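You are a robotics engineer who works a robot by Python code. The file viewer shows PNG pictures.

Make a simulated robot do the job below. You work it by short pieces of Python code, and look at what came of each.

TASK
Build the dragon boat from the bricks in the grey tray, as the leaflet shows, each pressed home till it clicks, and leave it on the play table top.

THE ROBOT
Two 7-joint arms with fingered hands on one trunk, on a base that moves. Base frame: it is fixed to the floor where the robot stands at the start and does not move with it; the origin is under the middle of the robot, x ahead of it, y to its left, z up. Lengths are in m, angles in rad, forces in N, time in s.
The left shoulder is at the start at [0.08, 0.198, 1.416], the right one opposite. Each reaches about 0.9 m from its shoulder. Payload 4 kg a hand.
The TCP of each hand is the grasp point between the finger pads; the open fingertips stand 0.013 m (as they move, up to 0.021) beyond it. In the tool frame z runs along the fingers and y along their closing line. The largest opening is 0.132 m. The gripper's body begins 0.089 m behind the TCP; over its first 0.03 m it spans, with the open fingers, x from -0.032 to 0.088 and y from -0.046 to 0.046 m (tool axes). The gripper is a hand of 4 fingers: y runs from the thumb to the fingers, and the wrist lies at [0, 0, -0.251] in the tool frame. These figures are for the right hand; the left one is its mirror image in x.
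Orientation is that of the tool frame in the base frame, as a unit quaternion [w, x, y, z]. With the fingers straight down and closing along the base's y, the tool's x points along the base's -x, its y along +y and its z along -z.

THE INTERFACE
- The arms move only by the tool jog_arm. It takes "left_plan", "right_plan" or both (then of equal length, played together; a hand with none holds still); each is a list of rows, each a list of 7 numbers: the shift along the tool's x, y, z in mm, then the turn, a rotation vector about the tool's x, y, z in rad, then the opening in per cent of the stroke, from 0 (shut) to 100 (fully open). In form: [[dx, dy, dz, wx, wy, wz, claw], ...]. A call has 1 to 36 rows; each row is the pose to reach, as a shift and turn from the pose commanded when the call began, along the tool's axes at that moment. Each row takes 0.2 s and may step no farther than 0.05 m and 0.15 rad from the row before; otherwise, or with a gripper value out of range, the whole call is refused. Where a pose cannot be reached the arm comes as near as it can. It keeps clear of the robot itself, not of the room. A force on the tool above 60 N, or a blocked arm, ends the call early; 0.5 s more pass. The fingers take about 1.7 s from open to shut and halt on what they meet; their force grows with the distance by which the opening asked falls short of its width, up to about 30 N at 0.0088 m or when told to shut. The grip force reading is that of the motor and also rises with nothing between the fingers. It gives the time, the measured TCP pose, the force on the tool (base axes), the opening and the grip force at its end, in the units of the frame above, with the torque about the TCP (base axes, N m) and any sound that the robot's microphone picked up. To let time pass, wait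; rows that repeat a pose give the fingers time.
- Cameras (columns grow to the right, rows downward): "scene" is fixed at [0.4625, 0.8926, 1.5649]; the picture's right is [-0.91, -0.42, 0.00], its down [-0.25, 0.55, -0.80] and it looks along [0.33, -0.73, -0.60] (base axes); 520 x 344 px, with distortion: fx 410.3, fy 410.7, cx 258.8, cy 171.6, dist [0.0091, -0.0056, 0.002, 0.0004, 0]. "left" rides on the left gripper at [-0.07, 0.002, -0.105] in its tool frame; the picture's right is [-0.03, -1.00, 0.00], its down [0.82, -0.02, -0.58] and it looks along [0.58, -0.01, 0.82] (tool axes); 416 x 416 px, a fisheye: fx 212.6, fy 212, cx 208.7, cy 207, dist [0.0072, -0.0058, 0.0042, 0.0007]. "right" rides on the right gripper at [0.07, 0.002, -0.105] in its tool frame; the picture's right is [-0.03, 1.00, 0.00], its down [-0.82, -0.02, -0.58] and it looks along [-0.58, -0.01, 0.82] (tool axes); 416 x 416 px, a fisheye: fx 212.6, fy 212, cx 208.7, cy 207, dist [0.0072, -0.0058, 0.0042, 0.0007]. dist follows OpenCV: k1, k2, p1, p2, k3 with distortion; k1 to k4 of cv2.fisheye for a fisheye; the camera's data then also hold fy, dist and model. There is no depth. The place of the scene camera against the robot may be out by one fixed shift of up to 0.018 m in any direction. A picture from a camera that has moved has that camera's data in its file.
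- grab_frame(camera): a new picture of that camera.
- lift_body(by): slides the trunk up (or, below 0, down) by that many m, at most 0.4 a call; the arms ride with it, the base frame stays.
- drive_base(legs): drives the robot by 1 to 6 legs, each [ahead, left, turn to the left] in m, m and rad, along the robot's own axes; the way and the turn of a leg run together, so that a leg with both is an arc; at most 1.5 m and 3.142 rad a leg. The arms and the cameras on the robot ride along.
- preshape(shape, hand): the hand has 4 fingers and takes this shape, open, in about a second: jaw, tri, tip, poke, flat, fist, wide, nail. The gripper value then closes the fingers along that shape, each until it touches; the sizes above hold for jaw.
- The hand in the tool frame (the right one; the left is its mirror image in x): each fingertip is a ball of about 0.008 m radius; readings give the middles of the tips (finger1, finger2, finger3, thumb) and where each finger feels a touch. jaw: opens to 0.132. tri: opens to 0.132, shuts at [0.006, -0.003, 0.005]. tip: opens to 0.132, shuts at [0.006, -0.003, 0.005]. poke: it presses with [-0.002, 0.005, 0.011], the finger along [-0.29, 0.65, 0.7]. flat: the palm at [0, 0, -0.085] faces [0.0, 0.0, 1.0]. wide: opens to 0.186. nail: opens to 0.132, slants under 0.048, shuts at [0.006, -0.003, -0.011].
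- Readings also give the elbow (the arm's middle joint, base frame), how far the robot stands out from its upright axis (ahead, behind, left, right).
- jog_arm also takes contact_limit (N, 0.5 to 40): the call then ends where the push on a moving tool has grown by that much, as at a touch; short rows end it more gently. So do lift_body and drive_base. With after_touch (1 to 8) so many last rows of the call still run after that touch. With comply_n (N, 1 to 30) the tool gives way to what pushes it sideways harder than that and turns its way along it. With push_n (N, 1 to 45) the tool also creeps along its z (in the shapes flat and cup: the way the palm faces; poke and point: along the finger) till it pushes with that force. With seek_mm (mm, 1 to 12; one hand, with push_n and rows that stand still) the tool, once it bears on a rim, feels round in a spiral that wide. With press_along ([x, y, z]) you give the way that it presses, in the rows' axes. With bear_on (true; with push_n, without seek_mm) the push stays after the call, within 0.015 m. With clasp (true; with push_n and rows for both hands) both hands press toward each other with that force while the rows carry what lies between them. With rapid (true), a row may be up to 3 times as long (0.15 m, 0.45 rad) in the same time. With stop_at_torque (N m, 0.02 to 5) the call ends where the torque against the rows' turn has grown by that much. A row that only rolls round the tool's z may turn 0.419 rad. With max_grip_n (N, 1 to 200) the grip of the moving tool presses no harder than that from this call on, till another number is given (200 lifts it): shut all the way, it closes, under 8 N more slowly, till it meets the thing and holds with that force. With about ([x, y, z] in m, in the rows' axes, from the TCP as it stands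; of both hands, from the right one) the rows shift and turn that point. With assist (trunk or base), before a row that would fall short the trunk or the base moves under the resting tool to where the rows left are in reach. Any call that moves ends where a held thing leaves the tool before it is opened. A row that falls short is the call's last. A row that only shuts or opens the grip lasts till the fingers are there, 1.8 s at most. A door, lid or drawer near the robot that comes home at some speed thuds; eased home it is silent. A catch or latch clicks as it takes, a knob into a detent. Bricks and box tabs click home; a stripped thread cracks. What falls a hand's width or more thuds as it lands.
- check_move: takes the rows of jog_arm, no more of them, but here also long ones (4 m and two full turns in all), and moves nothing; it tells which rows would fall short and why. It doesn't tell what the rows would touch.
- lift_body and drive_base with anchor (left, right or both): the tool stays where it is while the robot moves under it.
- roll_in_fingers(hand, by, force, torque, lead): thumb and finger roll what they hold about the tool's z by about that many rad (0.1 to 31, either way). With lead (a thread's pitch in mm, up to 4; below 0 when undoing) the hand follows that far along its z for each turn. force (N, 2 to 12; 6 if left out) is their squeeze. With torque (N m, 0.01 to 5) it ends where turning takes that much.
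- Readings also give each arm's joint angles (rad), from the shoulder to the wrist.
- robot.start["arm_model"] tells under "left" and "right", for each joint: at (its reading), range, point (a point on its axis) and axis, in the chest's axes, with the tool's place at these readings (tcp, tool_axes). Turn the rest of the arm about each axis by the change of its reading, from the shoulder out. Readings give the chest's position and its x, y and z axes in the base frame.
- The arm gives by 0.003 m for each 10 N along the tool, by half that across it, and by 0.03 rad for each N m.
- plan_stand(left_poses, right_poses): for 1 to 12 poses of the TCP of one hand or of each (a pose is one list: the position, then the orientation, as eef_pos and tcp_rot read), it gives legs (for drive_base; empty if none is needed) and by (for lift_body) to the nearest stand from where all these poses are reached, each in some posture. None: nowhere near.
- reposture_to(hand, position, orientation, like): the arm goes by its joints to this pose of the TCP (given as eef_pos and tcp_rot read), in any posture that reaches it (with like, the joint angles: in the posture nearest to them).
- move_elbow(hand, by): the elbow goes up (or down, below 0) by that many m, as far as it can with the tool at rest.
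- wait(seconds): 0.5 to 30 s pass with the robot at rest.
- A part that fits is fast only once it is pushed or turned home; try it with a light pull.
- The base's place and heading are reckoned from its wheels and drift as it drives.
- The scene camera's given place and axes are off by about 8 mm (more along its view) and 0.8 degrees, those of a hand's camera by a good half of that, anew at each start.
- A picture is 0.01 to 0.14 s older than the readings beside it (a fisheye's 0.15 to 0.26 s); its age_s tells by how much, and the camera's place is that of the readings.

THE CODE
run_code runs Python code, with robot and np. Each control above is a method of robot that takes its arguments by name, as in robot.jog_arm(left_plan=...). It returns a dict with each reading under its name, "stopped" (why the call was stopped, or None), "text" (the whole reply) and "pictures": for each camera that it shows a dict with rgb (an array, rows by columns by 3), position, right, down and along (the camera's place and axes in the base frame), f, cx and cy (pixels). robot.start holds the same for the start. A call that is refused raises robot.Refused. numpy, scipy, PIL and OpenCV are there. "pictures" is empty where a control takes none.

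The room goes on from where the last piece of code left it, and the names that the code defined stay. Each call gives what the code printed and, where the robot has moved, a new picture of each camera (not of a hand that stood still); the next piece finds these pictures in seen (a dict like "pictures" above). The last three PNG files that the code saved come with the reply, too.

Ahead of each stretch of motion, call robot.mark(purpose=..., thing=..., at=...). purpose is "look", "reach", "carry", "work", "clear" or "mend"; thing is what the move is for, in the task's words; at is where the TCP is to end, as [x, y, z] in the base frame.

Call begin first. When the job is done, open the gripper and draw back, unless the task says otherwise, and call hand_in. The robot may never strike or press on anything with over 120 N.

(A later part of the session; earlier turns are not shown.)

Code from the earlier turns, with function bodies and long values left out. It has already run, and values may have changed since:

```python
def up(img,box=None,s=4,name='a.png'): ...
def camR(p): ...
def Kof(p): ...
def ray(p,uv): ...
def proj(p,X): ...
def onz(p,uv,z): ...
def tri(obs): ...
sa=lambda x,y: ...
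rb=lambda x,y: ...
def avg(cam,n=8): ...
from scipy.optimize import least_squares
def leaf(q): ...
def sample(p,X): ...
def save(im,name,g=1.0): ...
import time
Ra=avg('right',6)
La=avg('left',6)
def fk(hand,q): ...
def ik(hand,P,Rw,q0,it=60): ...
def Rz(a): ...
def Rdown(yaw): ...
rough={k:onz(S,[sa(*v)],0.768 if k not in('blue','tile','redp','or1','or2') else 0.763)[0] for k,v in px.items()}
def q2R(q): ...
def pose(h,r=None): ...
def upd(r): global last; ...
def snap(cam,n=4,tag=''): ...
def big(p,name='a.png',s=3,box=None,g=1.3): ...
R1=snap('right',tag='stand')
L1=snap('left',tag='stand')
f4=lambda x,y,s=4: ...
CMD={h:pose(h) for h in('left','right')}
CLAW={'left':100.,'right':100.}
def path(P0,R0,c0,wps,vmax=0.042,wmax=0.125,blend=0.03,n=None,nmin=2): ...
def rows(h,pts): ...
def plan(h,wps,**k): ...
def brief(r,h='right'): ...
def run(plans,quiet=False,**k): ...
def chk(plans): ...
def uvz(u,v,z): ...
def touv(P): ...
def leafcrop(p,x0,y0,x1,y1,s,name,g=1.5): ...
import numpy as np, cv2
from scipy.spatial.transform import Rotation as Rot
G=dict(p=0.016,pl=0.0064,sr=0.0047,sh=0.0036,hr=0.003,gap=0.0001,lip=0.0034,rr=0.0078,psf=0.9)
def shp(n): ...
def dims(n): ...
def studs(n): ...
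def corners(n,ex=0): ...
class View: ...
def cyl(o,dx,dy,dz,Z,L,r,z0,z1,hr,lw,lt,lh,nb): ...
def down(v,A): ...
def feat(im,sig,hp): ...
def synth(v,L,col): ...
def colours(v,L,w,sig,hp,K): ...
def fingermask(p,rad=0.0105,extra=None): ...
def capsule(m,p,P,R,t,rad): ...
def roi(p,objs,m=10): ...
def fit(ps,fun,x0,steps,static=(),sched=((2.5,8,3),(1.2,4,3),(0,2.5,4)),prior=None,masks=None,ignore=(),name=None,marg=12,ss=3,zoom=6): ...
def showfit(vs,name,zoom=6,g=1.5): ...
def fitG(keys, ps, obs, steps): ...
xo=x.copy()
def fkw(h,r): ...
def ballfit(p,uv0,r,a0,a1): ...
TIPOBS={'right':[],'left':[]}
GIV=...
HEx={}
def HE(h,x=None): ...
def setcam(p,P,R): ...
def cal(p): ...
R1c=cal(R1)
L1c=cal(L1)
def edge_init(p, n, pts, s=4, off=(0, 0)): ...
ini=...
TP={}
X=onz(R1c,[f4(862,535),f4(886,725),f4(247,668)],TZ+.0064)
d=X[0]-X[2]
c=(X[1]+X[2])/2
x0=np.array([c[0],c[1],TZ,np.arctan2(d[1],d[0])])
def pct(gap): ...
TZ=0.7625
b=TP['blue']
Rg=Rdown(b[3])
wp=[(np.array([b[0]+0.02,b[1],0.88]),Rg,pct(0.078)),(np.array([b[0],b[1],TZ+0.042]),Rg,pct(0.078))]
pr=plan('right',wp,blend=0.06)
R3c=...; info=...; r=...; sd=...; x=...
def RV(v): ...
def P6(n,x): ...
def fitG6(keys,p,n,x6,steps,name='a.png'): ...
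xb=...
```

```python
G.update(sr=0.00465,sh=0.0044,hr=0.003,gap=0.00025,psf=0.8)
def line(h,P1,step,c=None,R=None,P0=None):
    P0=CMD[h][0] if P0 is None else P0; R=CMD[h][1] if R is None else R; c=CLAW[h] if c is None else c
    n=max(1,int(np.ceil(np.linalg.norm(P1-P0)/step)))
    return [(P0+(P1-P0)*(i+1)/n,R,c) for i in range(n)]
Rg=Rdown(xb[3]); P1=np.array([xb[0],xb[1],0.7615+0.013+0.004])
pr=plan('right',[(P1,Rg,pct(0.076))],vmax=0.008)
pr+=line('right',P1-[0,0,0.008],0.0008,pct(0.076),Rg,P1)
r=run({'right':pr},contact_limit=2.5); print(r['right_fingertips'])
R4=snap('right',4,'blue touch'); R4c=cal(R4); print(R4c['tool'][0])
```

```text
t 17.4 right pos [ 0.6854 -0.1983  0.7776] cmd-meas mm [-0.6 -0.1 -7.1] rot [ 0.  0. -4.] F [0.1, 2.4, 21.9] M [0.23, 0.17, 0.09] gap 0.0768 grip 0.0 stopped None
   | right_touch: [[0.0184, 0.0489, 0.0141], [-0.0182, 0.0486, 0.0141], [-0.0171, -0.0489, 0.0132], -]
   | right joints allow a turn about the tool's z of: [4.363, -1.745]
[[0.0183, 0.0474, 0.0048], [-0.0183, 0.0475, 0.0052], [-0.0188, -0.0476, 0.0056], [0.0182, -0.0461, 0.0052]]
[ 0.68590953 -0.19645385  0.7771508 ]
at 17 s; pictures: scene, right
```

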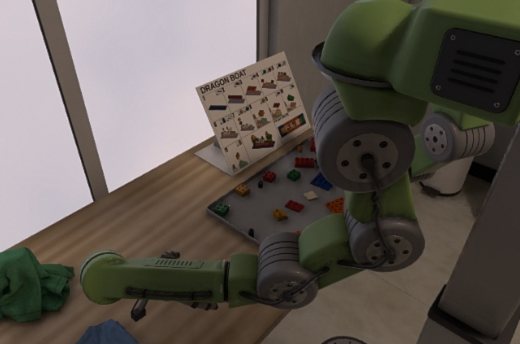

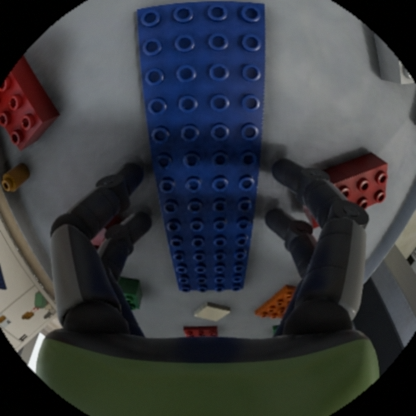

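```python
print(r['text'])
CMD['right']=(pr[-1][0].copy(),Rg)
def run(plans,quiet=False,**k):
    args={h+'_plan':rows(h,p) for h,p in plans.items()}
    r=upd(robot.jog_arm(**args,**k))
    for h,p in plans.items():
        CMD[h]=(p[-1][0].copy(),p[-1][1].copy()); CLAW[h]=p[-1][2]
        if not quiet: brief(r,h)
        if r['stopped'] or 'push_n' in k:
            P,R=pose(h); F=np.array(r[h+'_force']); F=F*(np.linalg.norm(F)>2.5)
            CMD[h]=(P-F*np.array([1.5e-4,1.5e-4,3e-4]),CMD[h][1] if np.linalg.norm(Rot.from_matrix(CMD[h][1]@R.T).as_rotvec())<0.02 else R)
    return r
def brief(r,h='right'):
    P,R=pose(h,r)
    print('t',r['clock'],h,'pos',P,'cmd-meas mm',((CMD[h][0]-P)*1000).round(1),'rot',(Rot.from_matrix(CMD[h][1]@R.T).as_rotvec()*1000).round(0),'F',r[h+'_force'],'M',r[h+'_moment'],'gap',r[h+'_finger_gap'],'grip',r[h+'_finger_force'],'stopped',r['stopped'])
    known=('clock','left_','right_','trunk travel','robot x','stands out','chest ','left joints','right joints')
    for l in r['text'].split('\n'):
        if (not l.startswith(known)) or 'touch' in l or 'mean' in l: print('   |',l)
r=run({'right':line('right',np.array([xb[0],xb[1],0.7778]),0.004)})
```

```text
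clock: 17.4
left_eef_pos: [0.8281, 0.4245, 0.8293]
left_tcp_rot: [-0.303, -0.559, 0.735, -0.234]
left_force: [0.8, 0.2, 0.8]
left_moment: [0.02, -0.02, -0.02]
left_finger_gap: 0.1318
left_finger_force: 0.1
left_shape: jaw
left_fingertips: [[-0.0187, 0.0742, 0.0051], [0.0178, 0.0737, 0.0048], [0.0177, -0.0744, 0.0057], [-0.0181, -0.0743, 0.0048]]
left_joint angles: [0.681, -0.347, 1.031, 0.909, 2.564, 2.805, -1.752]
left_elbow: [0.5932, 0.4731, 1.0356]
right_eef_pos: [0.6854, -0.1983, 0.7776]
right_tcp_rot: [0.0, -0.65, 0.76, 0.0]
right_force: [0.1, 2.4, 21.9]
right_moment: [0.23, 0.17, 0.09]
right_finger_gap: 0.0768
right_finger_force: 0.0
right_shape: jaw
right_fingertips: [[0.0183, 0.0474, 0.0048], [-0.0183, 0.0475, 0.0052], [-0.0188, -0.0476, 0.0056], [0.0182, -0.0461, 0.0052]]
right_touch: [[0.0184, 0.0489, 0.0141], [-0.0182, 0.0486, 0.0141], [-0.0171, -0.0489, 0.0132], -]
right_joint angles: [0.503, -0.22, 0.637, 1.365, 2.346, 2.232, -1.407]
right_elbow: [0.4632, 0.0145, 0.9987]
right joints allow a turn about the tool's z of: [4.363, -1.745]
trunk travel left (down, up): [-0.715, 0.125]
robot x, y, heading: [0.393, 0.2665, -0.266]
stands out: [0.48, 0.275, 0.502, 0.47]
chest position: [0.3953, 0.2726, 1.3031]
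chest axes: [[0.9647, -0.2633, -0.0001], [0.2633, 0.9647, -0.0014], [0.0005, 0.0014, 1.0]]
t 18.1 right pos [ 0.6846 -0.1985  0.7786] cmd-meas mm [ 0.2  0.1 -0.8] rot [-2. -1. -4.] F [0.8, 1.1, 8.0] M [0.09, -0.09, 0.08] gap 0.0767 grip 0.0 stopped None
   | right_touch: [-, -, [-0.0175, -0.0481, 0.0143], -]
at 18 s; pictures: scene
```

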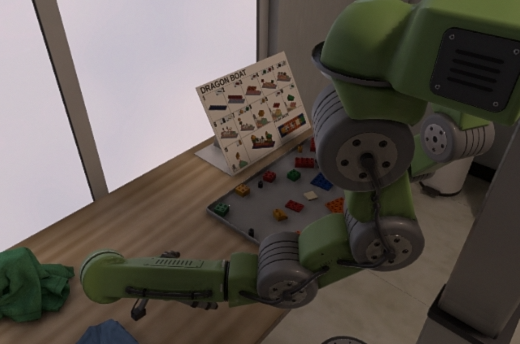

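```python
r=upd(robot.wait(seconds=0.5)); brief(r); print(r['chest position'],r['right_fingertips'])
R5=snap('right',4,'blue touch2'); R5c=cal(R5); print(R5c['tool'][0], fkw('right',r)[0])
def fit6(p,n,x6,name=None,**k):
    x,sd,info,vs=fit([p],lambda x:[P6(n,x)],x6,[2e-4,2e-4,3e-4,.003,.006,.006],name=name,**k); print(n,x.round(4),(sd*1000).round(2),info); return x
for p in (R4c,R5c):
    x=fit6(p,'blue',xb,'a.png'); print('  plate minus tool',((x[:3]-p['tool'][0])*1000).round(2))
```

```text
t 18.6 right pos [ 0.6841 -0.1988  0.7787] cmd-meas mm [ 0.7  0.4 -0.9] rot [ 0.  0. -4.] F [-0.3, 0.5, 3.9] M [0.02, 0.01, -0.02] gap 0.0767 grip 0.1 stopped None
   | left_mean force: [0.0, 0.26, 0.12]
   | right_mean force: [0.28, 0.33, 5.28]
[0.3961, 0.2702, 1.3029] [[0.0177, 0.046, 0.005], [-0.0178, 0.0465, 0.0057], [-0.018, -0.0463, 0.0052], [0.0182, -0.0461, 0.0052]]
[ 0.6851702  -0.19761724  0.77862621] [ 0.68370524 -0.19828597  0.77893636]
blue [ 0.6855 -0.1986  0.7626  1.4132 -0.0092 -0.0033] [0.01 0.01 0.01 0.13 0.25 0.63] [(2.78, 0.63)]
  plate minus tool [ -0.39  -2.11 -14.56]
blue [ 0.686  -0.1989  0.7636  1.4123 -0.0103 -0.0034] [0.01 0.01 0.01 0.12 0.24 0.61] [(2.75, 0.64)]
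  plate minus tool [  0.78  -1.29 -15.02]
at 19 s; pictures: scene, a.png
```

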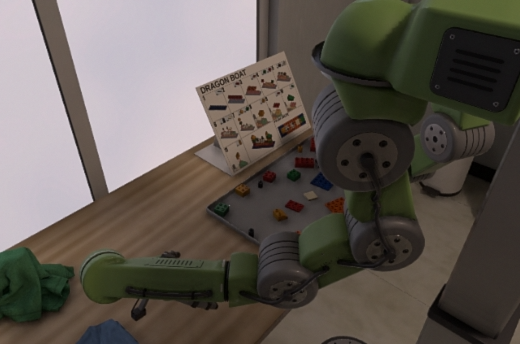

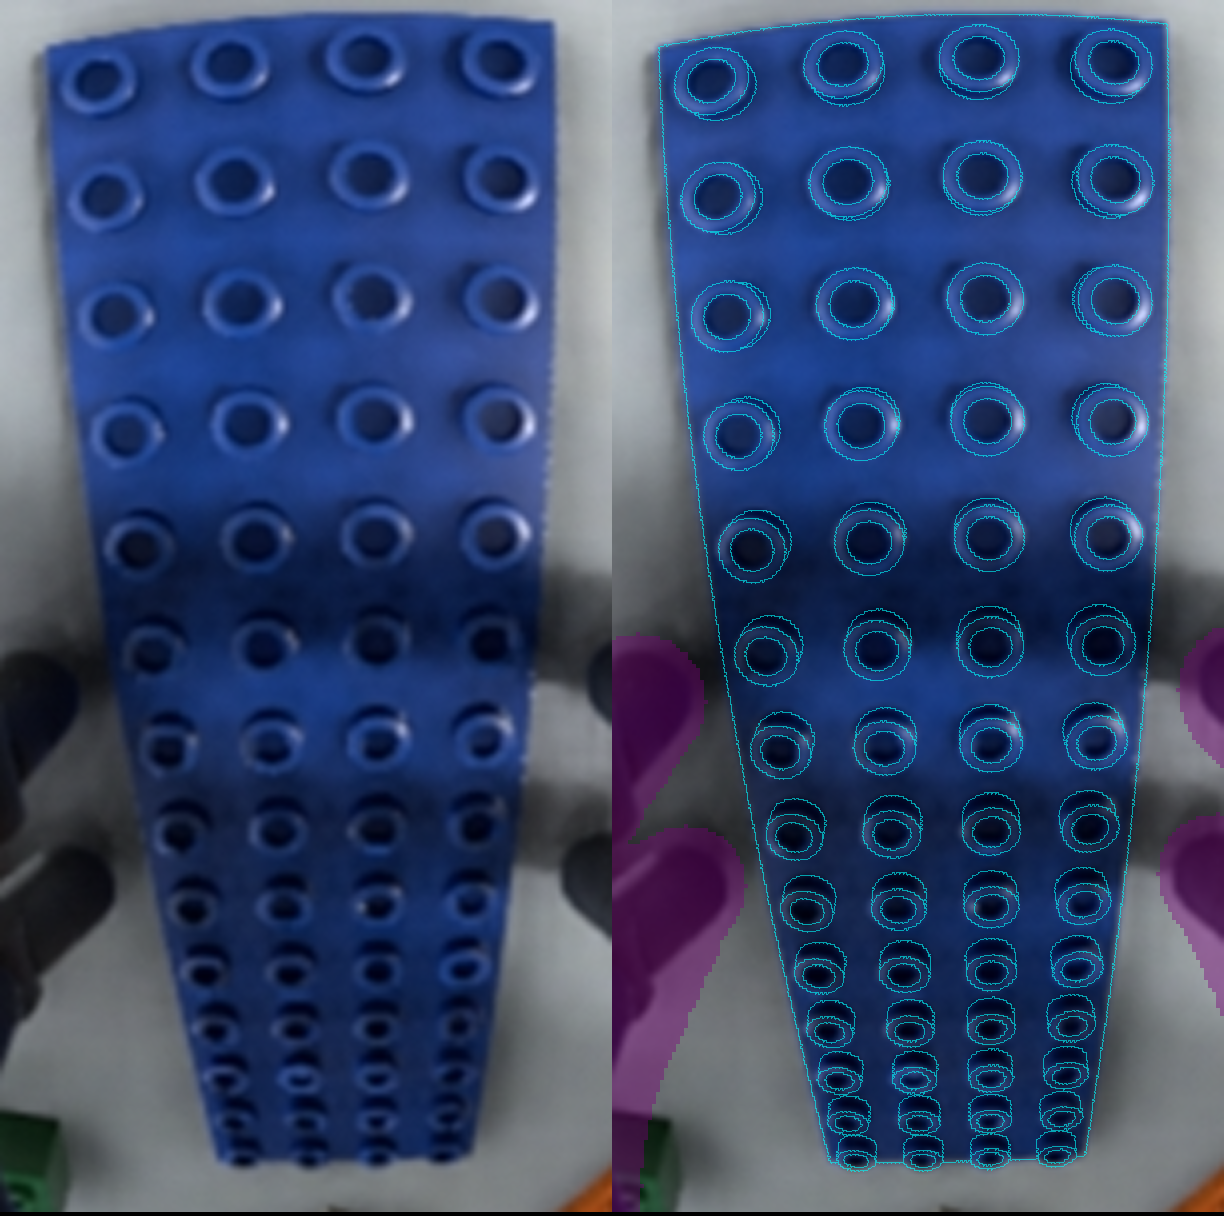

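```python
P=CMD['right'][0]+[0,0,0.0014]
robot.mark(purpose='reach',thing='blue 4x14 plate',at=list(map(float,P)))
r=run({'right':[(P,Rg,pct(0.072)),(P,Rg,pct(0.05)),(P,Rg,pct(0.05))]},max_grip_n=15); print(r['right_fingertips'])
if 0.058<r['right_finger_gap']<0.066:
    site=uvz(0.668,0.165,0.776)
    robot.mark(purpose='carry',thing='blue 4x14 plate',at=list(map(float,site)))
    r=run({'right':plan('right',[(P+[0,0,0.04],Rg,CLAW['right'])],vmax=0.012)}); print(r['right_fingertips'])
    R6=snap('right',4,'blue lifted'); R6c=cal(R6)
    x=fit6(R6c,'blue',x+[0,0,0.04,0,0,0],'a.png',sched=((4,10,3),(2.5,8,3),(1.2,4,3),(0,2.5,4))); print('  plate minus tool',((x[:3]-R6c['tool'][0])*1000).round(2))
```

```text
t 19.9 right pos [ 0.6853 -0.1978  0.7837] cmd-meas mm [-0.5 -0.6 -4.5] rot [-3. -5. -4.] F [1.9, 1.7, 12.3] M [-0.06, -0.02, 0.04] gap 0.0375 grip 2.5 stopped None
   | left_mean force: [0.05, -0.15, 0.2]
   | right_mean force: [0.36, 0.51, 12.82]
[[0.0172, 0.0202, 0.0036], [-0.0181, 0.0208, 0.0028], [-0.0177, -0.0164, 0.0031], [0.0176, -0.0254, 0.0039]]
at 20 s; pictures: scene, right
```

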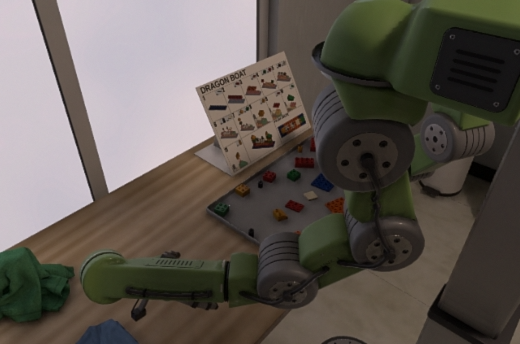

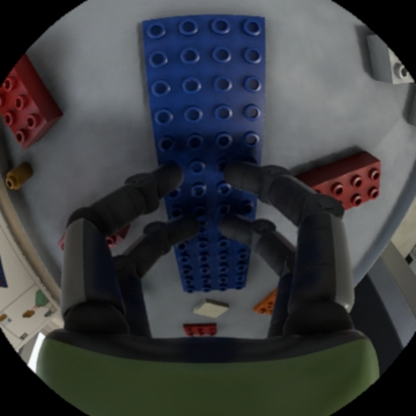

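```python
robot.mark(purpose='mend',thing='blue 4x14 plate',at=list(map(float,P)))
r=run({'right':[(P+[0,0,0.007],Rg,CLAW['right']),(P+[0,0,0.014],Rg,pct(0.056)),(P+[0,0,0.016],Rg,pct(0.068)),(P+[0,0,0.014],Rg,pct(0.074)),(P+[0,0,0.012],Rg,pct(0.074))]}); print(r['right_fingertips'])
R6=snap('right',4,'blue reopen'); R6c=cal(R6)
x=fit6(R6c,'blue',x,None,sched=((4,10,3),(2.5,8,3),(1.2,4,3),(0,2.5,4))); print('  plate minus tool',((x[:3]-R6c['tool'][0])*1000).round(2))
big(R6,'a.png',6,(90,120,330,290),2.0)
```

```text
t 21.2 right pos [ 0.6828 -0.1979  0.7895] cmd-meas mm [ 2.  -0.5  1.7] rot [-2. -4. -1.] F [0.2, 0.4, 0.8] M [-0.02, -0.02, 0.0] gap 0.0728 grip 0.1 stopped None
[[0.0181, 0.0447, 0.0049], [-0.0182, 0.0435, 0.005], [-0.0179, -0.0445, 0.0046], [0.0185, -0.0438, 0.0057]]
blue [ 0.6771 -0.2009  0.758   1.4919  0.0633  0.2305] [0.12 0.13 0.24 1.71 4.44 6.67] [(4.68, 0.01)]
  plate minus tool [ -6.81  -4.08 -32.8 ]
at 21 s; pictures: scene, right, a.png
```

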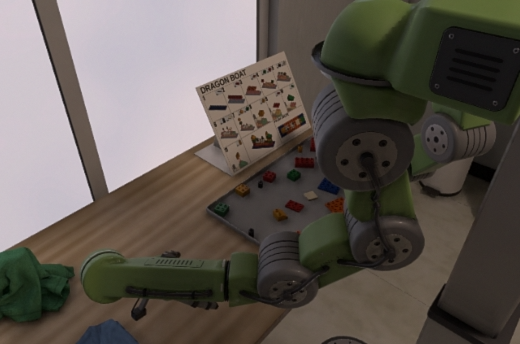

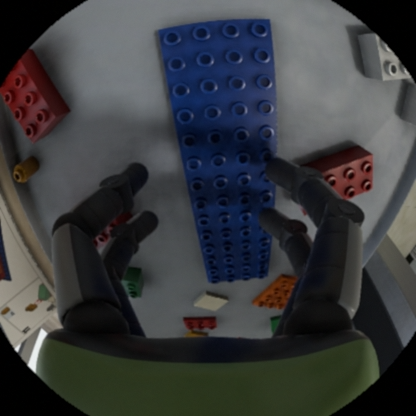

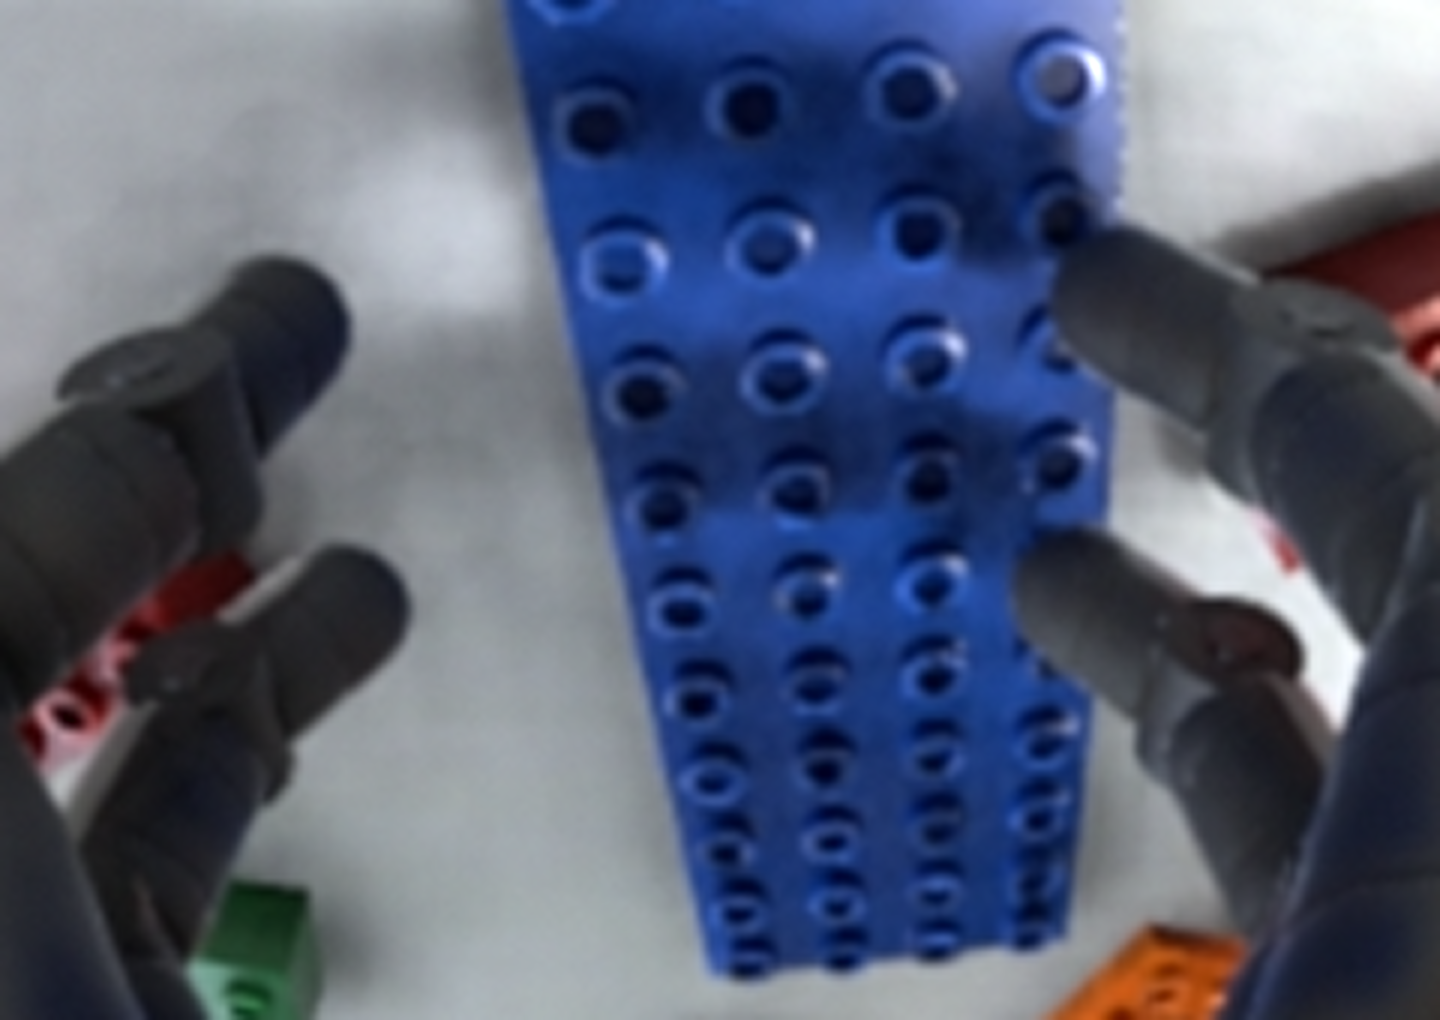

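```python
from scipy.optimize import minimize
COL={'blue':'blue','red4a':'red','red4b':'red','red4c':'red','red2':'red','redp':'red','or1':'orange','or2':'orange','green1':'green','green2':'green','gslope':'green','yel2':'yellow','yslope':'yellow','yr1':'yellow','yr2':'yellow','bk1':'black','bk2':'black','brown':'brown','white1':'white','white2':'white','tile':'white'}
def cmask(p,n):
    im=p['rgb'].astype(np.float32)/255; hsv=cv2.cvtColor(im,cv2.COLOR_RGB2HSV); H,S_,V=hsv[...,0],hsv[...,1],hsv[...,2]; c=COL[n]
    if c=='black': return (V<0.17)
    if c=='white': return V>1.12*cv2.medianBlur((V*255).astype(np.uint8),101)/255
    h0,dh,s0={'blue':(222,25,0.4),'red':(356,14,0.4),'orange':(22,11,0.6),'green':(135,35,0.35),'yellow':(39,12,0.62),'brown':(18,20,0.3)}[c]
    return (np.abs((H-h0+180)%360-180)<dh)&(S_>s0)
def hullpts(n):
    nx,ny,nh,t=shp(n); a,b,h=dims(n)
    if t=='r':
        an=np.linspace(0,2*np.pi,12,endpoint=False); X=[[G['rr']*np.cos(k),G['rr']*np.sin(k),z] for k in an for z in(0,h)]
    else:
        X=[]
        for x in np.linspace(-a,a,nx+1):
            hh=h if t!='s' or x<-a+0.017 else h-(h-G['lip'])*(x+a-0.016)/(2*a-0.016)
            X+=[[x,y,z] for y in(-b,b) for z in(0,hh)]
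    X+=[[x+dx,y+dy,h+G['sh']] for x,y in studs(n) for dx,dy in((.004,0),(-.004,0),(0,.004),(0,-.004))]
    return np.array(X)
def coarse(p,n,x0,yaws=(0,),z=None,rng=0.012):
    M=cmask(p,n).astype(np.float32)*2-1; M[fingermask(p)]=0
    M=cv2.resize(cv2.GaussianBlur(M,(0,0),0.8),None,fx=2,fy=2); Hp=hullpts(n); z=x0[2] if z is None else z
    def f(x):
        uv=(proj(p,Hp@Rz(x[2]*0.03).T+[x[0]/1000,x[1]/1000,z])+.5)*2-.5
        lo=np.clip(np.floor(uv.min(0)).astype(int),0,830); hi=np.clip(np.ceil(uv.max(0)).astype(int)+1,lo+1,832)
        m=np.zeros((hi[1]-lo[1],hi[0]-lo[0]),np.uint8)
        cv2.fillConvexPoly(m,cv2.convexHull(((uv-lo)*16).astype(np.int32)),255,cv2.LINE_AA,4)
        return -(m*M[lo[1]:hi[1],lo[0]:hi[0]]).sum()/255
    best=None
    for dy in yaws:
        s=np.array([x0[0]*1000,x0[1]*1000,(x0[3]+dy)/0.03])
        o=minimize(f,s,method='Nelder-Mead',options=dict(initial_simplex=np.r_[[s],s+np.diag([rng*500,rng*500,4])],xatol=0.1,fatol=1))
        if best is None or o.fun<best.fun: best=o
    return np.array([best.x[0]/1000,best.x[1]/1000,z,best.x[2]*0.03])
def fit4(p,n,x0,name=None,zsd=0.002,**k):
    rd=shp(n)[3]=='r'
    x,sd,info,vs=fit([p],lambda x:[(n,x[:3],Rz(x[3]))],x0[:4],[2e-4,2e-4,4e-4,0.008 if n!='blue' else 0.003],prior=(x0[:4],[.01,.01,zsd,1e-4 if rd else .3]),name=name,**k)
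    print(n,x.round(4),(sd*1000).round(2),info); return x
TZ=0.7635
x=coarse(R6c,'blue',np.r_[xb[:2],TZ,xb[3]]); print(x)
x=fit4(R6c,'blue',x,'a.png'); xb=fit6(R6c,'blue',np.r_[x,0,0],sched=((0,2.5,4),))
for p in (R3c,R5c,R6c):
    x=fit4(p,'red4c',TP['red4c'])
    x=fit4(p,'red4a',coarse(p,'red4a',np.r_[rough['red4a'][:2],TZ,0],yaws=(0,.8,1.6,2.4)),'b.png')
TP['red4a']=x
```

```text
[ 0.66655435 -0.19051957  0.7635      1.514166  ]
blue [ 0.6668 -0.1894  0.7606  1.5075] [0.01 0.01 0.02 0.18] [(3.09, 0.58)]
blue [ 0.6668 -0.1894  0.7607  1.508  -0.0079  0.0032] [0.01 0.01 0.02 0.17 0.32 0.88] [(3.0, 0.6)]
red4c [ 0.59   -0.1875  0.7627  0.2239] [0.13 0.1  0.17 3.06] [(5.98, 0.71)]
red4a [ 0.7909 -0.2987  0.7621  1.8671] [0.07 0.03 0.08 1.09] [(3.6, 0.68)]
red4c [ 0.5903 -0.1875  0.764   0.22  ] [0.12 0.08 0.13 2.7 ] [(4.82, 0.68)]
red4a [ 0.7929 -0.2992  0.7638  1.8704] [0.08 0.03 0.08 1.49] [(3.21, 0.68)]
red4c [ 0.5898 -0.1877  0.762   0.2184] [0.12 0.09 0.16 3.03] [(5.74, 0.68)]
red4a [ 0.7908 -0.2991  0.7615  1.8662] [0.08 0.03 0.09 1.35] [(3.68, 0.67)]
at 21 s; pictures: a.png, b.png
```

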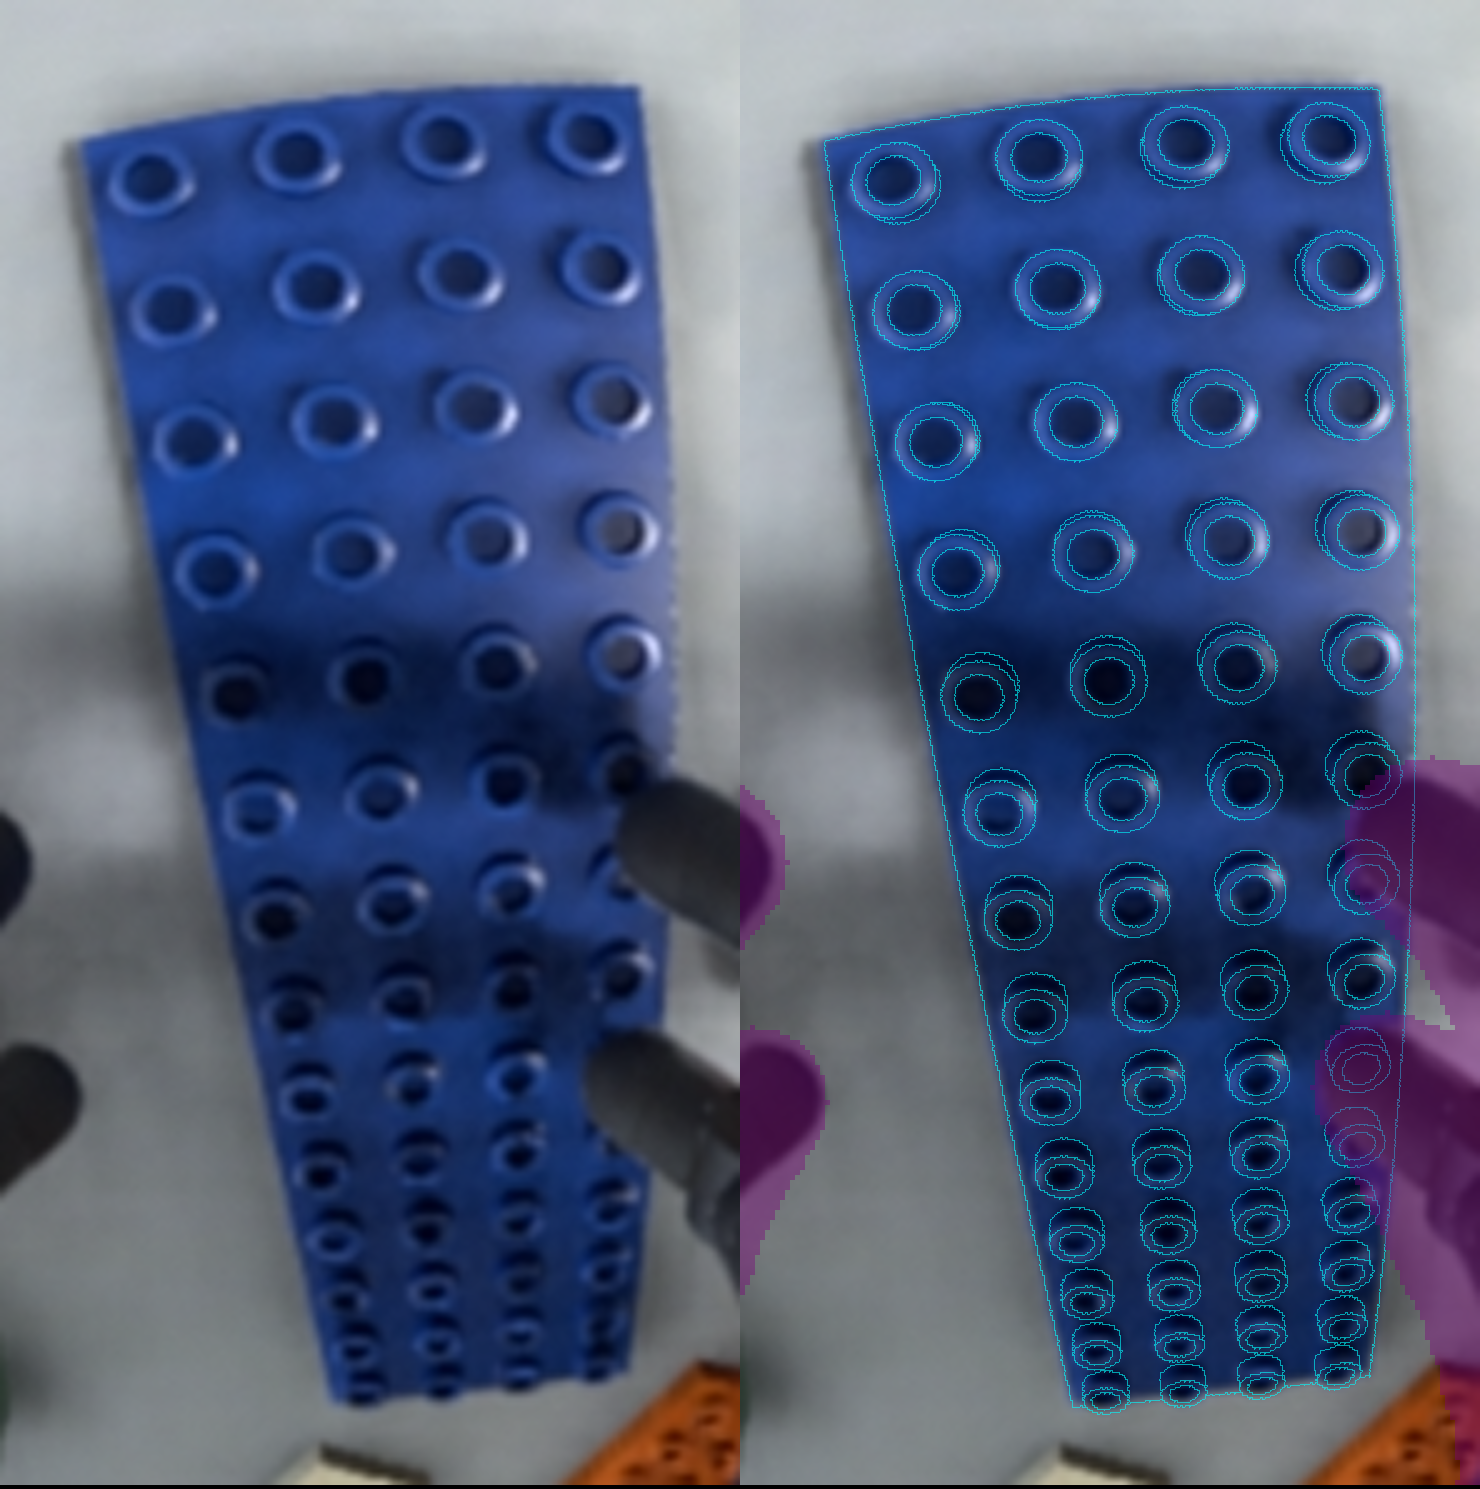

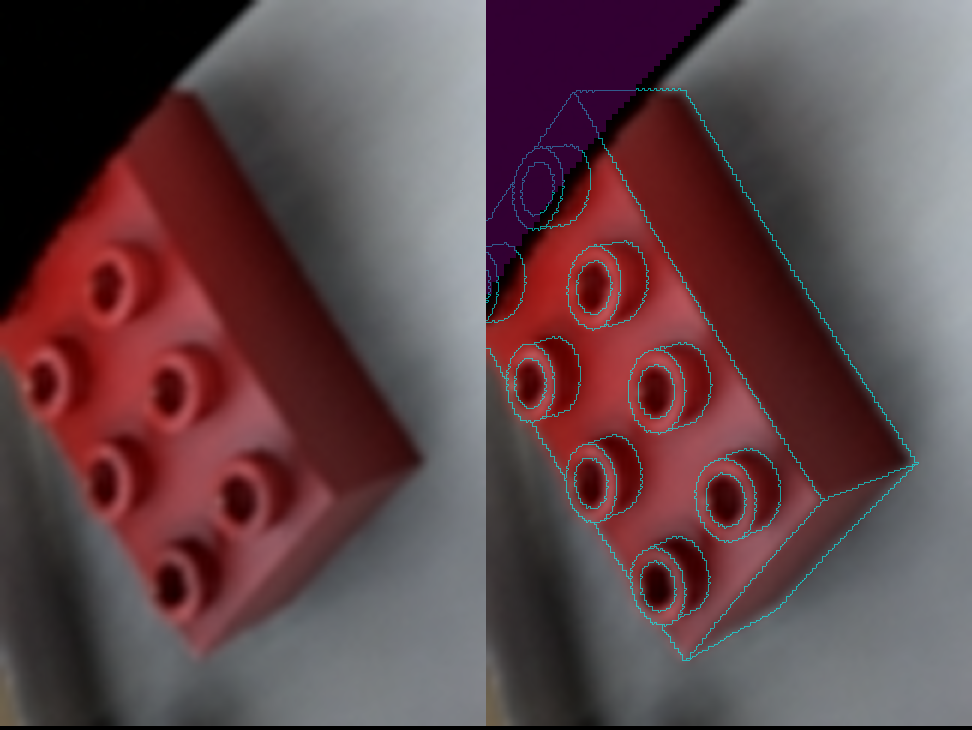

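```python
TP['blue']=np.r_[xb[:2],TZ,xb[3]]; TP['red4c']=np.array([0.590,-0.1876,TZ,0.221])
c=TP['red4c']; Rg2=Rdown(c[3]); P0=CMD['right'][0]
wp=[(P0+[-0.004,0,0.034],Rg,pct(0.068)),(np.array([c[0]+0.012,c[1],0.824]),Rdown(c[3]+0.15),pct(0.052)),(np.array([c[0],c[1],0.809]),Rg2,pct(0.052))]
pr=plan('right',wp,blend=0.012); print(len(pr))
robot.mark(purpose='reach',thing='red 2x4 brick',at=[float(c[0]),float(c[1]),TZ+0.02])
r=run({'right':pr}); print(r['right_fingertips'])
R7=snap('right',4,'red4c hover'); R7c=cal(R7)
x=fit4(R7c,'red4c',c,'a.png')
```

```text
12
t 24.1 right pos [ 0.5901 -0.1872  0.8075] cmd-meas mm [-0.1 -0.4  1.5] rot [-2.  2. -1.] F [-0.8, 0.3, -0.1] M [0.02, 0.0, 0.0] gap 0.0516 grip 0.1 stopped None
[[0.018, 0.0339, 0.0056], [-0.0183, 0.0337, 0.0048], [-0.018, -0.0339, 0.0047], [0.018, -0.0342, 0.0048]]
red4c [ 0.5891 -0.188   0.7628  0.2158] [0.07 0.03 0.14 1.22] [(3.92, 0.58)]
at 24 s; pictures: scene, right, a.png
```

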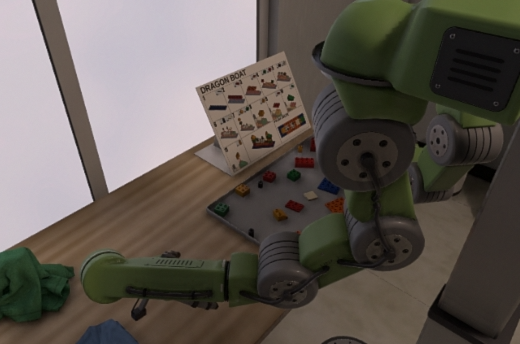

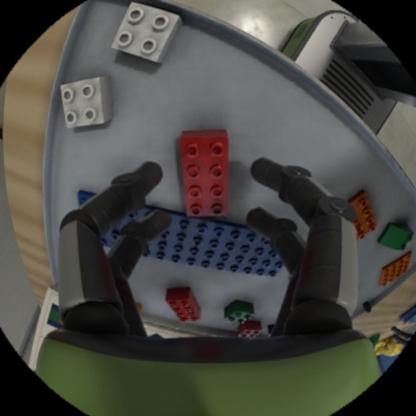

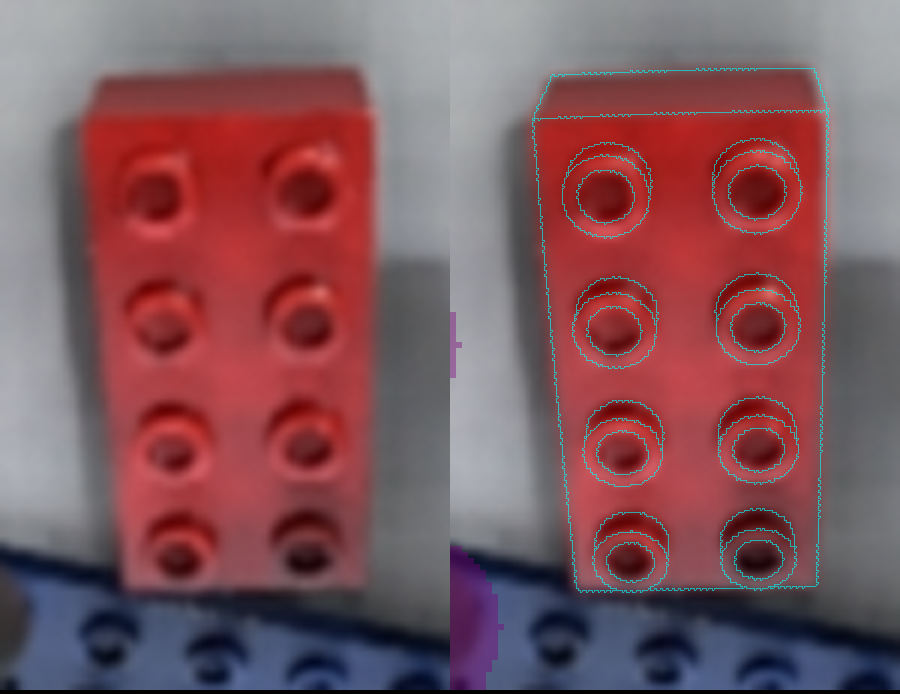

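```python
OBS=[]  # (view, key, name, model pts, uv)
def addobs(p,key,n,x):
    o=P6(n,np.r_[x,0,0][:6]); a,b,h=dims(n)
    M=np.array([[sx*(a-.004),sy*(b-.004),h+0.002] for sx in np.linspace(-1,1,5 if n=='blue' else 2) for sy in(-1,1)])
    OBS.append((p,key,n,M,proj(p,M@o[2].T+o[1]),np.array(x[:4])))
b0=np.array([0.6848,-0.1985,0.7615,1.4115,-0.01,-0.003])
for p in (R1c,R3c,R5c): addobs(p,'blue0','blue',fit6(p,'blue',b0))
for p in (R6c,R7c): addobs(p,'blue1','blue',fit6(p,'blue',xb))
for n,vs_ in (('red4c',(R1c,R3c,R6c,R7c)),('red4a',(R3c,R5c,R6c)),('white1',(R1c,R7c)),('white2',(R1c,R3c,R7c)),('or1',(R1c,R3c)),('red4b',(R1c,R7c)),('tile',(R1c,R3c))):
    for p in vs_:
        x0=np.r_[TP[n][:2],TZ,TP[n][3]]
        if p is not R1c and n!='red4c': x0=coarse(p,n,x0,rng=0.004)
        addobs(p,n,n,fit4(p,n,x0))
def bundle(h='right',touch=None):
    views=[]; keys=[]
    for o in OBS:
        if not any(o[0] is v for v in views): views.append(o[0])
        if o[1] not in keys: keys.append(o[1])
    k0=np.array([[o[5][[0,1,3]] for o in OBS if o[1]==k][0] for k in keys])
    def f(x):
        he=x[:6]; s=x[6]; tz=x[7]; K=x[8:8+3*len(keys)].reshape(-1,3); V=x[8+3*len(keys):].reshape(-1,6); t,Q=HE(h,he); res=[]
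        for p,key,n,M,uv,_ in OBS:
            i=[j for j,v in enumerate(views) if v is p][0]; k=K[keys.index(key)]
            P=p['tool'][0]+V[i,:3]; R=RV(V[i,3:])@p['tool'][1]
            res.append(((proj(setcam(p,P+R@t,R@Q),(M*s)@Rz(k[2]).T+[k[0],k[1],tz])-uv)/(0.2 if n=='blue' else 0.4)).ravel())
        q=setcam(Ra,t,Q); res+=[(proj(q,tt)-c)/0.8 for tt,c in TIPOBS[h]]
        res+=[V[:,:3].ravel()/0.0005,V[:,3:].ravel()/0.001,he[:3]/0.004,he[3:]/0.007,[(s-1)/0.01]]
        return np.concatenate(res)
    o=least_squares(f,np.r_[HEx[h],1,TZ,k0.ravel(),np.zeros(6*len(views))],x_scale=0.002,loss='soft_l1')
    sd=np.sqrt(np.diag(np.linalg.inv(o.jac.T@o.jac)))
    print('HE',(o.x[:6]*1000).round(2),(sd[:6]*1000).round(2),'scale',o.x[6].round(4),sd[6].round(4),'tz',o.x[7].round(4),sd[7].round(4),'rms',o.fun.std().round(2))
    print((o.x[8+3*len(keys):].reshape(-1,6)*1000).round(1)); return o,dict(zip(keys,o.x[8:8+3*len(keys)].reshape(-1,3)))
o,KK=bundle()
```

```text
blue [ 0.6838 -0.1992  0.7627  1.4138  0.0024  0.0243] [0.04 0.05 0.09 0.61 1.5  1.73] [(2.46, 0.76)]
blue [ 0.6848 -0.1984  0.761   1.4114 -0.0128 -0.0049] [0.01 0.01 0.02 0.15 0.34 0.83] [(2.69, 0.67)]
blue [ 0.686  -0.1989  0.7636  1.4123 -0.0103 -0.0034] [0.01 0.01 0.01 0.12 0.24 0.61] [(2.75, 0.64)]
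blue [ 0.6668 -0.1894  0.7607  1.508  -0.008   0.0019] [0.01 0.01 0.02 0.17 0.31 0.86] [(2.97, 0.6)]
blue [ 6.6660e-01 -1.9120e-01  7.6200e-01  1.5024e+00  3.0000e-04  1.3400e-02] [0.05 0.02 0.05 0.66 0.82 0.93] [(3.42, 0.8)]
red4c [ 0.5879 -0.188   0.7624  0.2299] [0.04 0.11 0.22 1.71] [(2.9, 0.78)]
red4c [ 0.5903 -0.1877  0.7631  0.2238] [0.12 0.1  0.17 2.95] [(6.03, 0.7)]
red4c [ 0.5901 -0.1879  0.7623  0.2178] [0.12 0.09 0.14 2.96] [(6.03, 0.67)]
red4c [ 0.5891 -0.188   0.7628  0.2158] [0.07 0.03 0.14 1.22] [(3.92, 0.58)]
red4a [ 0.7909 -0.2987  0.7621  1.8671] [0.07 0.03 0.08 1.1 ] [(3.59, 0.68)]
red4a [ 0.7928 -0.2992  0.7639  1.871 ] [0.09 0.03 0.08 1.5 ] [(3.23, 0.68)]
red4a [ 0.7908 -0.2991  0.7615  1.8662] [0.08 0.03 0.09 1.35] [(3.69, 0.67)]
white1 [ 0.5451 -0.2771  0.7681  0.1738] [0.09 0.16 0.18 5.19] [(5.73, 0.7)]
white1 [ 0.5452 -0.2867  0.7637  0.1642] [0.1  0.24 0.38 5.57] [(10.38, 0.34)]
white2 [ 0.4986 -0.2374  0.7714 -0.2585] [0.1  0.14 0.2  5.07] [(6.99, 0.63)]
white2 [ 0.4542 -0.2253  0.7635  0.0329] [  8.94   8.94   2.   280.9 ] []
white2 [ 0.4947 -0.246   0.7652 -0.2686] [0.08 0.12 0.31 4.63] [(13.09, 0.27)]
or1 [ 0.6153 -0.0245  0.7645  0.9728] [0.03 0.04 0.16 1.17] [(2.72, 0.71)]
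or1 [ 0.6159 -0.0324  0.7641  0.9694] [0.09 0.19 0.15 4.08] [(3.64, 0.64)]
red4b [ 0.7852 -0.1794  0.7622  0.4013] [0.09 0.07 0.13 2.23] [(2.47, 0.87)]
red4b [ 0.7852 -0.1814  0.7617  0.3886] [0.16 0.07 0.11 3.26] [(4.07, 0.76)]
tile [ 0.7074 -0.0347  0.7683  0.8654] [0.06 0.04 0.14 2.25] [(1.77, 0.94)]
tile [ 0.7163 -0.0181  0.754   0.8699] [ 0.27  0.64  0.42 16.65] [(4.54, 0.45)]
HE [ 2.64  0.43 -1.49  0.73 -4.75  1.55] [0.45 0.56 0.55 1.3  1.13 4.08] scale 0.9975 0.0035 tz 0.7631 0.0009 rms 8.4
[[-0.1  0.  -0.1  1.3  1.1  0.2]
 [ 0.3 -0.9  1.4  1.1 -0.5  1.6]
 [-0.7 -0.2 -0.9  0.2  1.   0.5]
 [ 0.   0.1  2.  -1.1 -0.4 -2.1]
 [ 0.3  1.5 -0.6 -0.3 -2.9 -0.5]]
at 24 s; pictures: none, as the robot has not moved
```

```python
OBS=[o for o in OBS if o[2] in('blue','red4a','red4b','red4c')]
o,KK=bundle(); HEx['right']=o.x[:6].copy(); TZ=float(o.x[7])
R7c=cal(R7); x=fit4(R7c,'red4c',c); print(R7c['tool'][0],CMD['right'][0])
c=np.r_[KK['red4c'][:2],TZ,KK['red4c'][2]]; print(c)
P=np.array([c[0],c[1],TZ+0.0205]); Rg2=Rdown(c[3])
pr=plan('right',[(P,Rg2,pct(0.044))],vmax=0.012)
r=run({'right':pr+[(P,Rg2,pct(0.044))]})
R8=snap('right',3,'red4c down'); R8c=cal(R8); x=fit4(R8c,'red4c',c); print(((x[:3]-R8c['tool'][0])@R8c['tool'][1]*1000).round(1))
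```

```text
HE [ 2.65 -0.17 -1.56 -2.87 -4.17  1.01] [0.44 0.55 0.54 1.17 0.98 3.92] scale 0.9992 0.0034 tz 0.7628 0.0008 rms 0.75
[[-0.1  0.1 -0.5  0.6 -0.2 -1. ]
 [ 0.2 -0.7  1.5  0.8  0.2  0.3]
 [-0.9  0.1 -1.   0.1  0.2 -0.4]
 [ 0.2 -0.2  1.9 -0.9 -0.3 -0.1]
 [ 0.2  0.6 -0.2 -0.7 -0.2  5.6]]
red4c [ 0.5887 -0.188   0.7632  0.2196] [0.07 0.03 0.13 1.21] [(3.94, 0.58)]
[ 0.59072172 -0.1865168   0.80779345] [ 0.59   -0.1876  0.809 ]
[ 0.58907755 -0.18745544  0.76282143  0.22614286]
t 25.5 right pos [ 0.588  -0.1873  0.7812] cmd-meas mm [ 1.1 -0.2  2.1] rot [0. 0. 4.] F [0.8, 0.4, 0.2] M [0.0, 0.0, 0.0] gap 0.0433 grip 0.0 stopped None
red4c [ 0.5895 -0.1877  0.7636  0.2279] [0.06 0.02 0.09 1.  ] [(4.08, 0.63)]
[-1.  -0.9 18.2]
at 26 s; pictures: scene, right
```

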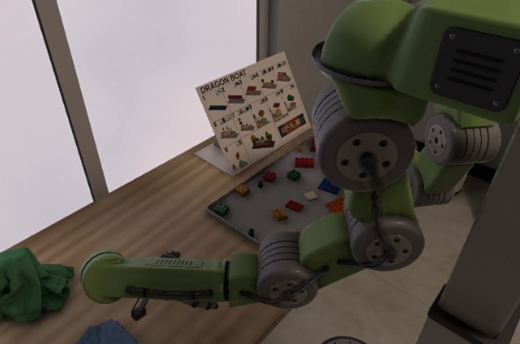

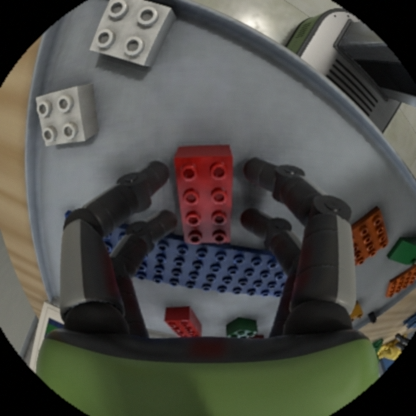

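```python
CMD['right']=(CMD['right'][0]-np.array([0.0003,-0.0004,0.0016]),CMD['right'][1])
P=CMD['right'][0]+[0.0003,-0.0006,0.0018]
r=run({'right':[(P,Rg2,pct(0.040)),(P,Rg2,0),(P,Rg2,0)]},max_grip_n=18); print(r['right_fingertips'])
R9=snap('right',3,'red4c grip'); R9c=cal(R9); x=fit6(R9c,'red4c',np.r_[x,0,0],'a.png'); print(((x[:3]-R9c['tool'][0])@R9c['tool'][1]*1000).round(1))
```

```text
t 27.0 right pos [ 0.5892 -0.189   0.7892] cmd-meas mm [-0.1  1.3 -5.7] rot [8. 3. 2.] F [-0.6, -1.2, 8.9] M [0.06, 0.01, 0.01] gap 0.0206 grip 12.8 stopped None
   | left_mean force: [-0.2, 0.09, -0.03]
   | right_mean force: [-1.01, -0.28, 9.13]
[[0.0185, 0.0213, 0.0055], [-0.0181, 0.0201, 0.006], [-0.0181, -0.0188, 0.0055], [0.0179, -0.0186, 0.005]]
red4c [ 0.5904 -0.1882  0.7642  0.2273 -0.0145 -0.0108] [0.12 0.07 0.14 1.22 2.99 2.31] [(3.99, 0.62)]
[-0.8  0.1 25.4]
at 27 s; pictures: scene, right, a.png
```

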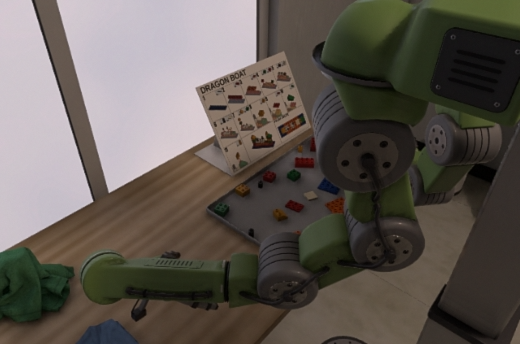

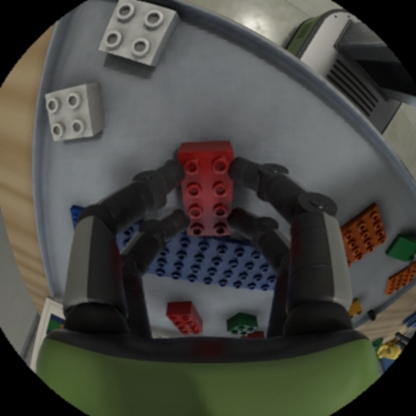

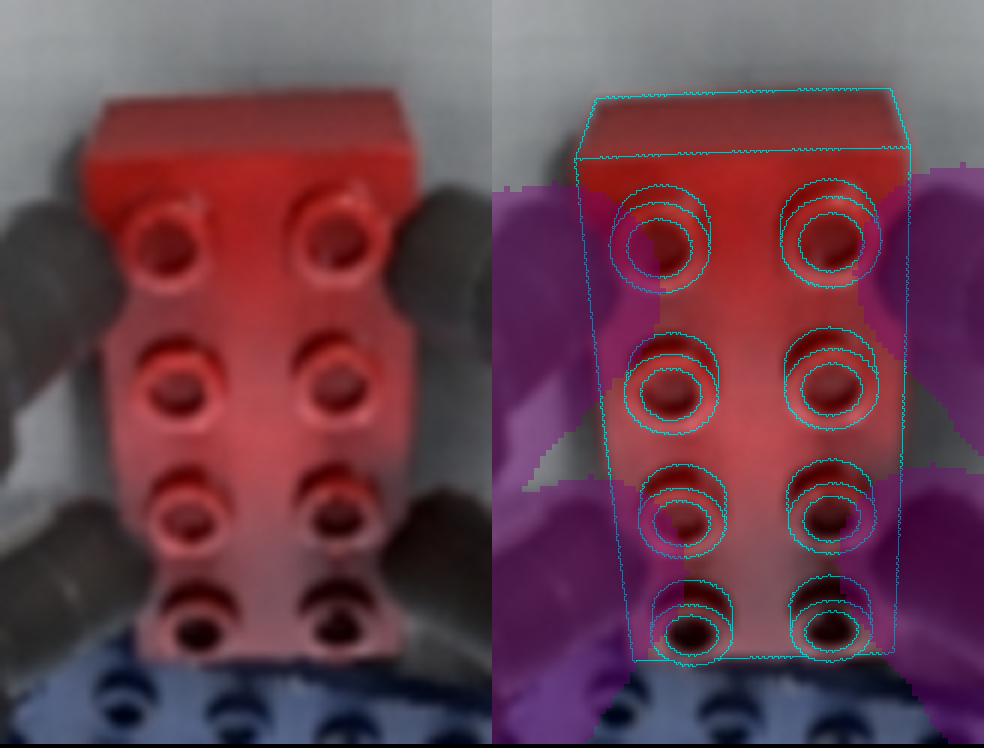

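```python
print(r['text'])
def tipview(ps,box=(140,130,280,260),s=5,name='a.png'):
    ims=[]
    for p in ps:
        im=np.clip(cv2.resize(p['rgb'][box[1]:box[3],box[0]:box[2]],None,fx=s,fy=s,interpolation=cv2.INTER_CUBIC)*2.0,0,255).astype(np.uint8).copy()
        P,R=p['tool']
        for t in p['tips']:
            X=P+R@t; uv=proj(p,X); rr=p['f']*np.arcsin(0.008/np.linalg.norm(X-p['position']))
            cv2.circle(im,(int((uv[0]-box[0]+.5)*s),int((uv[1]-box[1]+.5)*s)),int(rr*s),(0,255,255),1)
        ims.append(im)
    save(np.concatenate(ims,1),name)
tipview([R8c,R9c])
big(R9,'b.png',4,(30,100,390,360),2.2)
```

```text
clock: 27.0
left_eef_pos: [0.8281, 0.4236, 0.8286]
left_tcp_rot: [-0.302, -0.561, 0.735, -0.234]
left_force: [0.3, -0.4, 0.7]
left_mean force: [-0.2, 0.09, -0.03]
left_moment: [-0.03, -0.06, 0.0]
left_finger_gap: 0.1318
left_finger_force: 0.1
left_shape: jaw
left_fingertips: [[-0.0187, 0.0742, 0.0051], [0.0178, 0.0737, 0.0048], [0.0177, -0.0744, 0.0057], [-0.0181, -0.0743, 0.0048]]
left_joint angles: [0.681, -0.347, 1.028, 0.913, 2.567, 2.801, -1.751]
left_elbow: [0.5937, 0.4721, 1.0373]
right_eef_pos: [0.5892, -0.189, 0.7892]
right_tcp_rot: [0.001, -0.112, 0.994, -0.004]
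right_force: [-0.6, -1.2, 8.9]
right_mean force: [-1.01, -0.28, 9.13]
right_moment: [0.06, 0.01, 0.01]
right_finger_gap: 0.0206
right_finger_force: 12.8
right_shape: jaw
right_fingertips: [[0.0185, 0.0213, 0.0055], [-0.0181, 0.0201, 0.006], [-0.0181, -0.0188, 0.0055], [0.0179, -0.0186, 0.005]]
right_joint angles: [0.705, -0.393, 0.538, 1.719, 2.255, 2.365, -0.511]
right_elbow: [0.4172, 0.061, 0.9876]
right joints allow a turn about the tool's z of: [3.491, -2.618]
trunk travel left (down, up): [-0.715, 0.125]
robot x, y, heading: [0.3929, 0.2665, -0.266]
stands out: [0.461, 0.275, 0.501, 0.458]
chest position: [0.3948, 0.2719, 1.3017]
chest axes: [[0.9647, -0.2634, -0.0003], [0.2634, 0.9647, -0.001], [0.0005, 0.0008, 1.0]]
at 27 s; pictures: a.png, b.png
```

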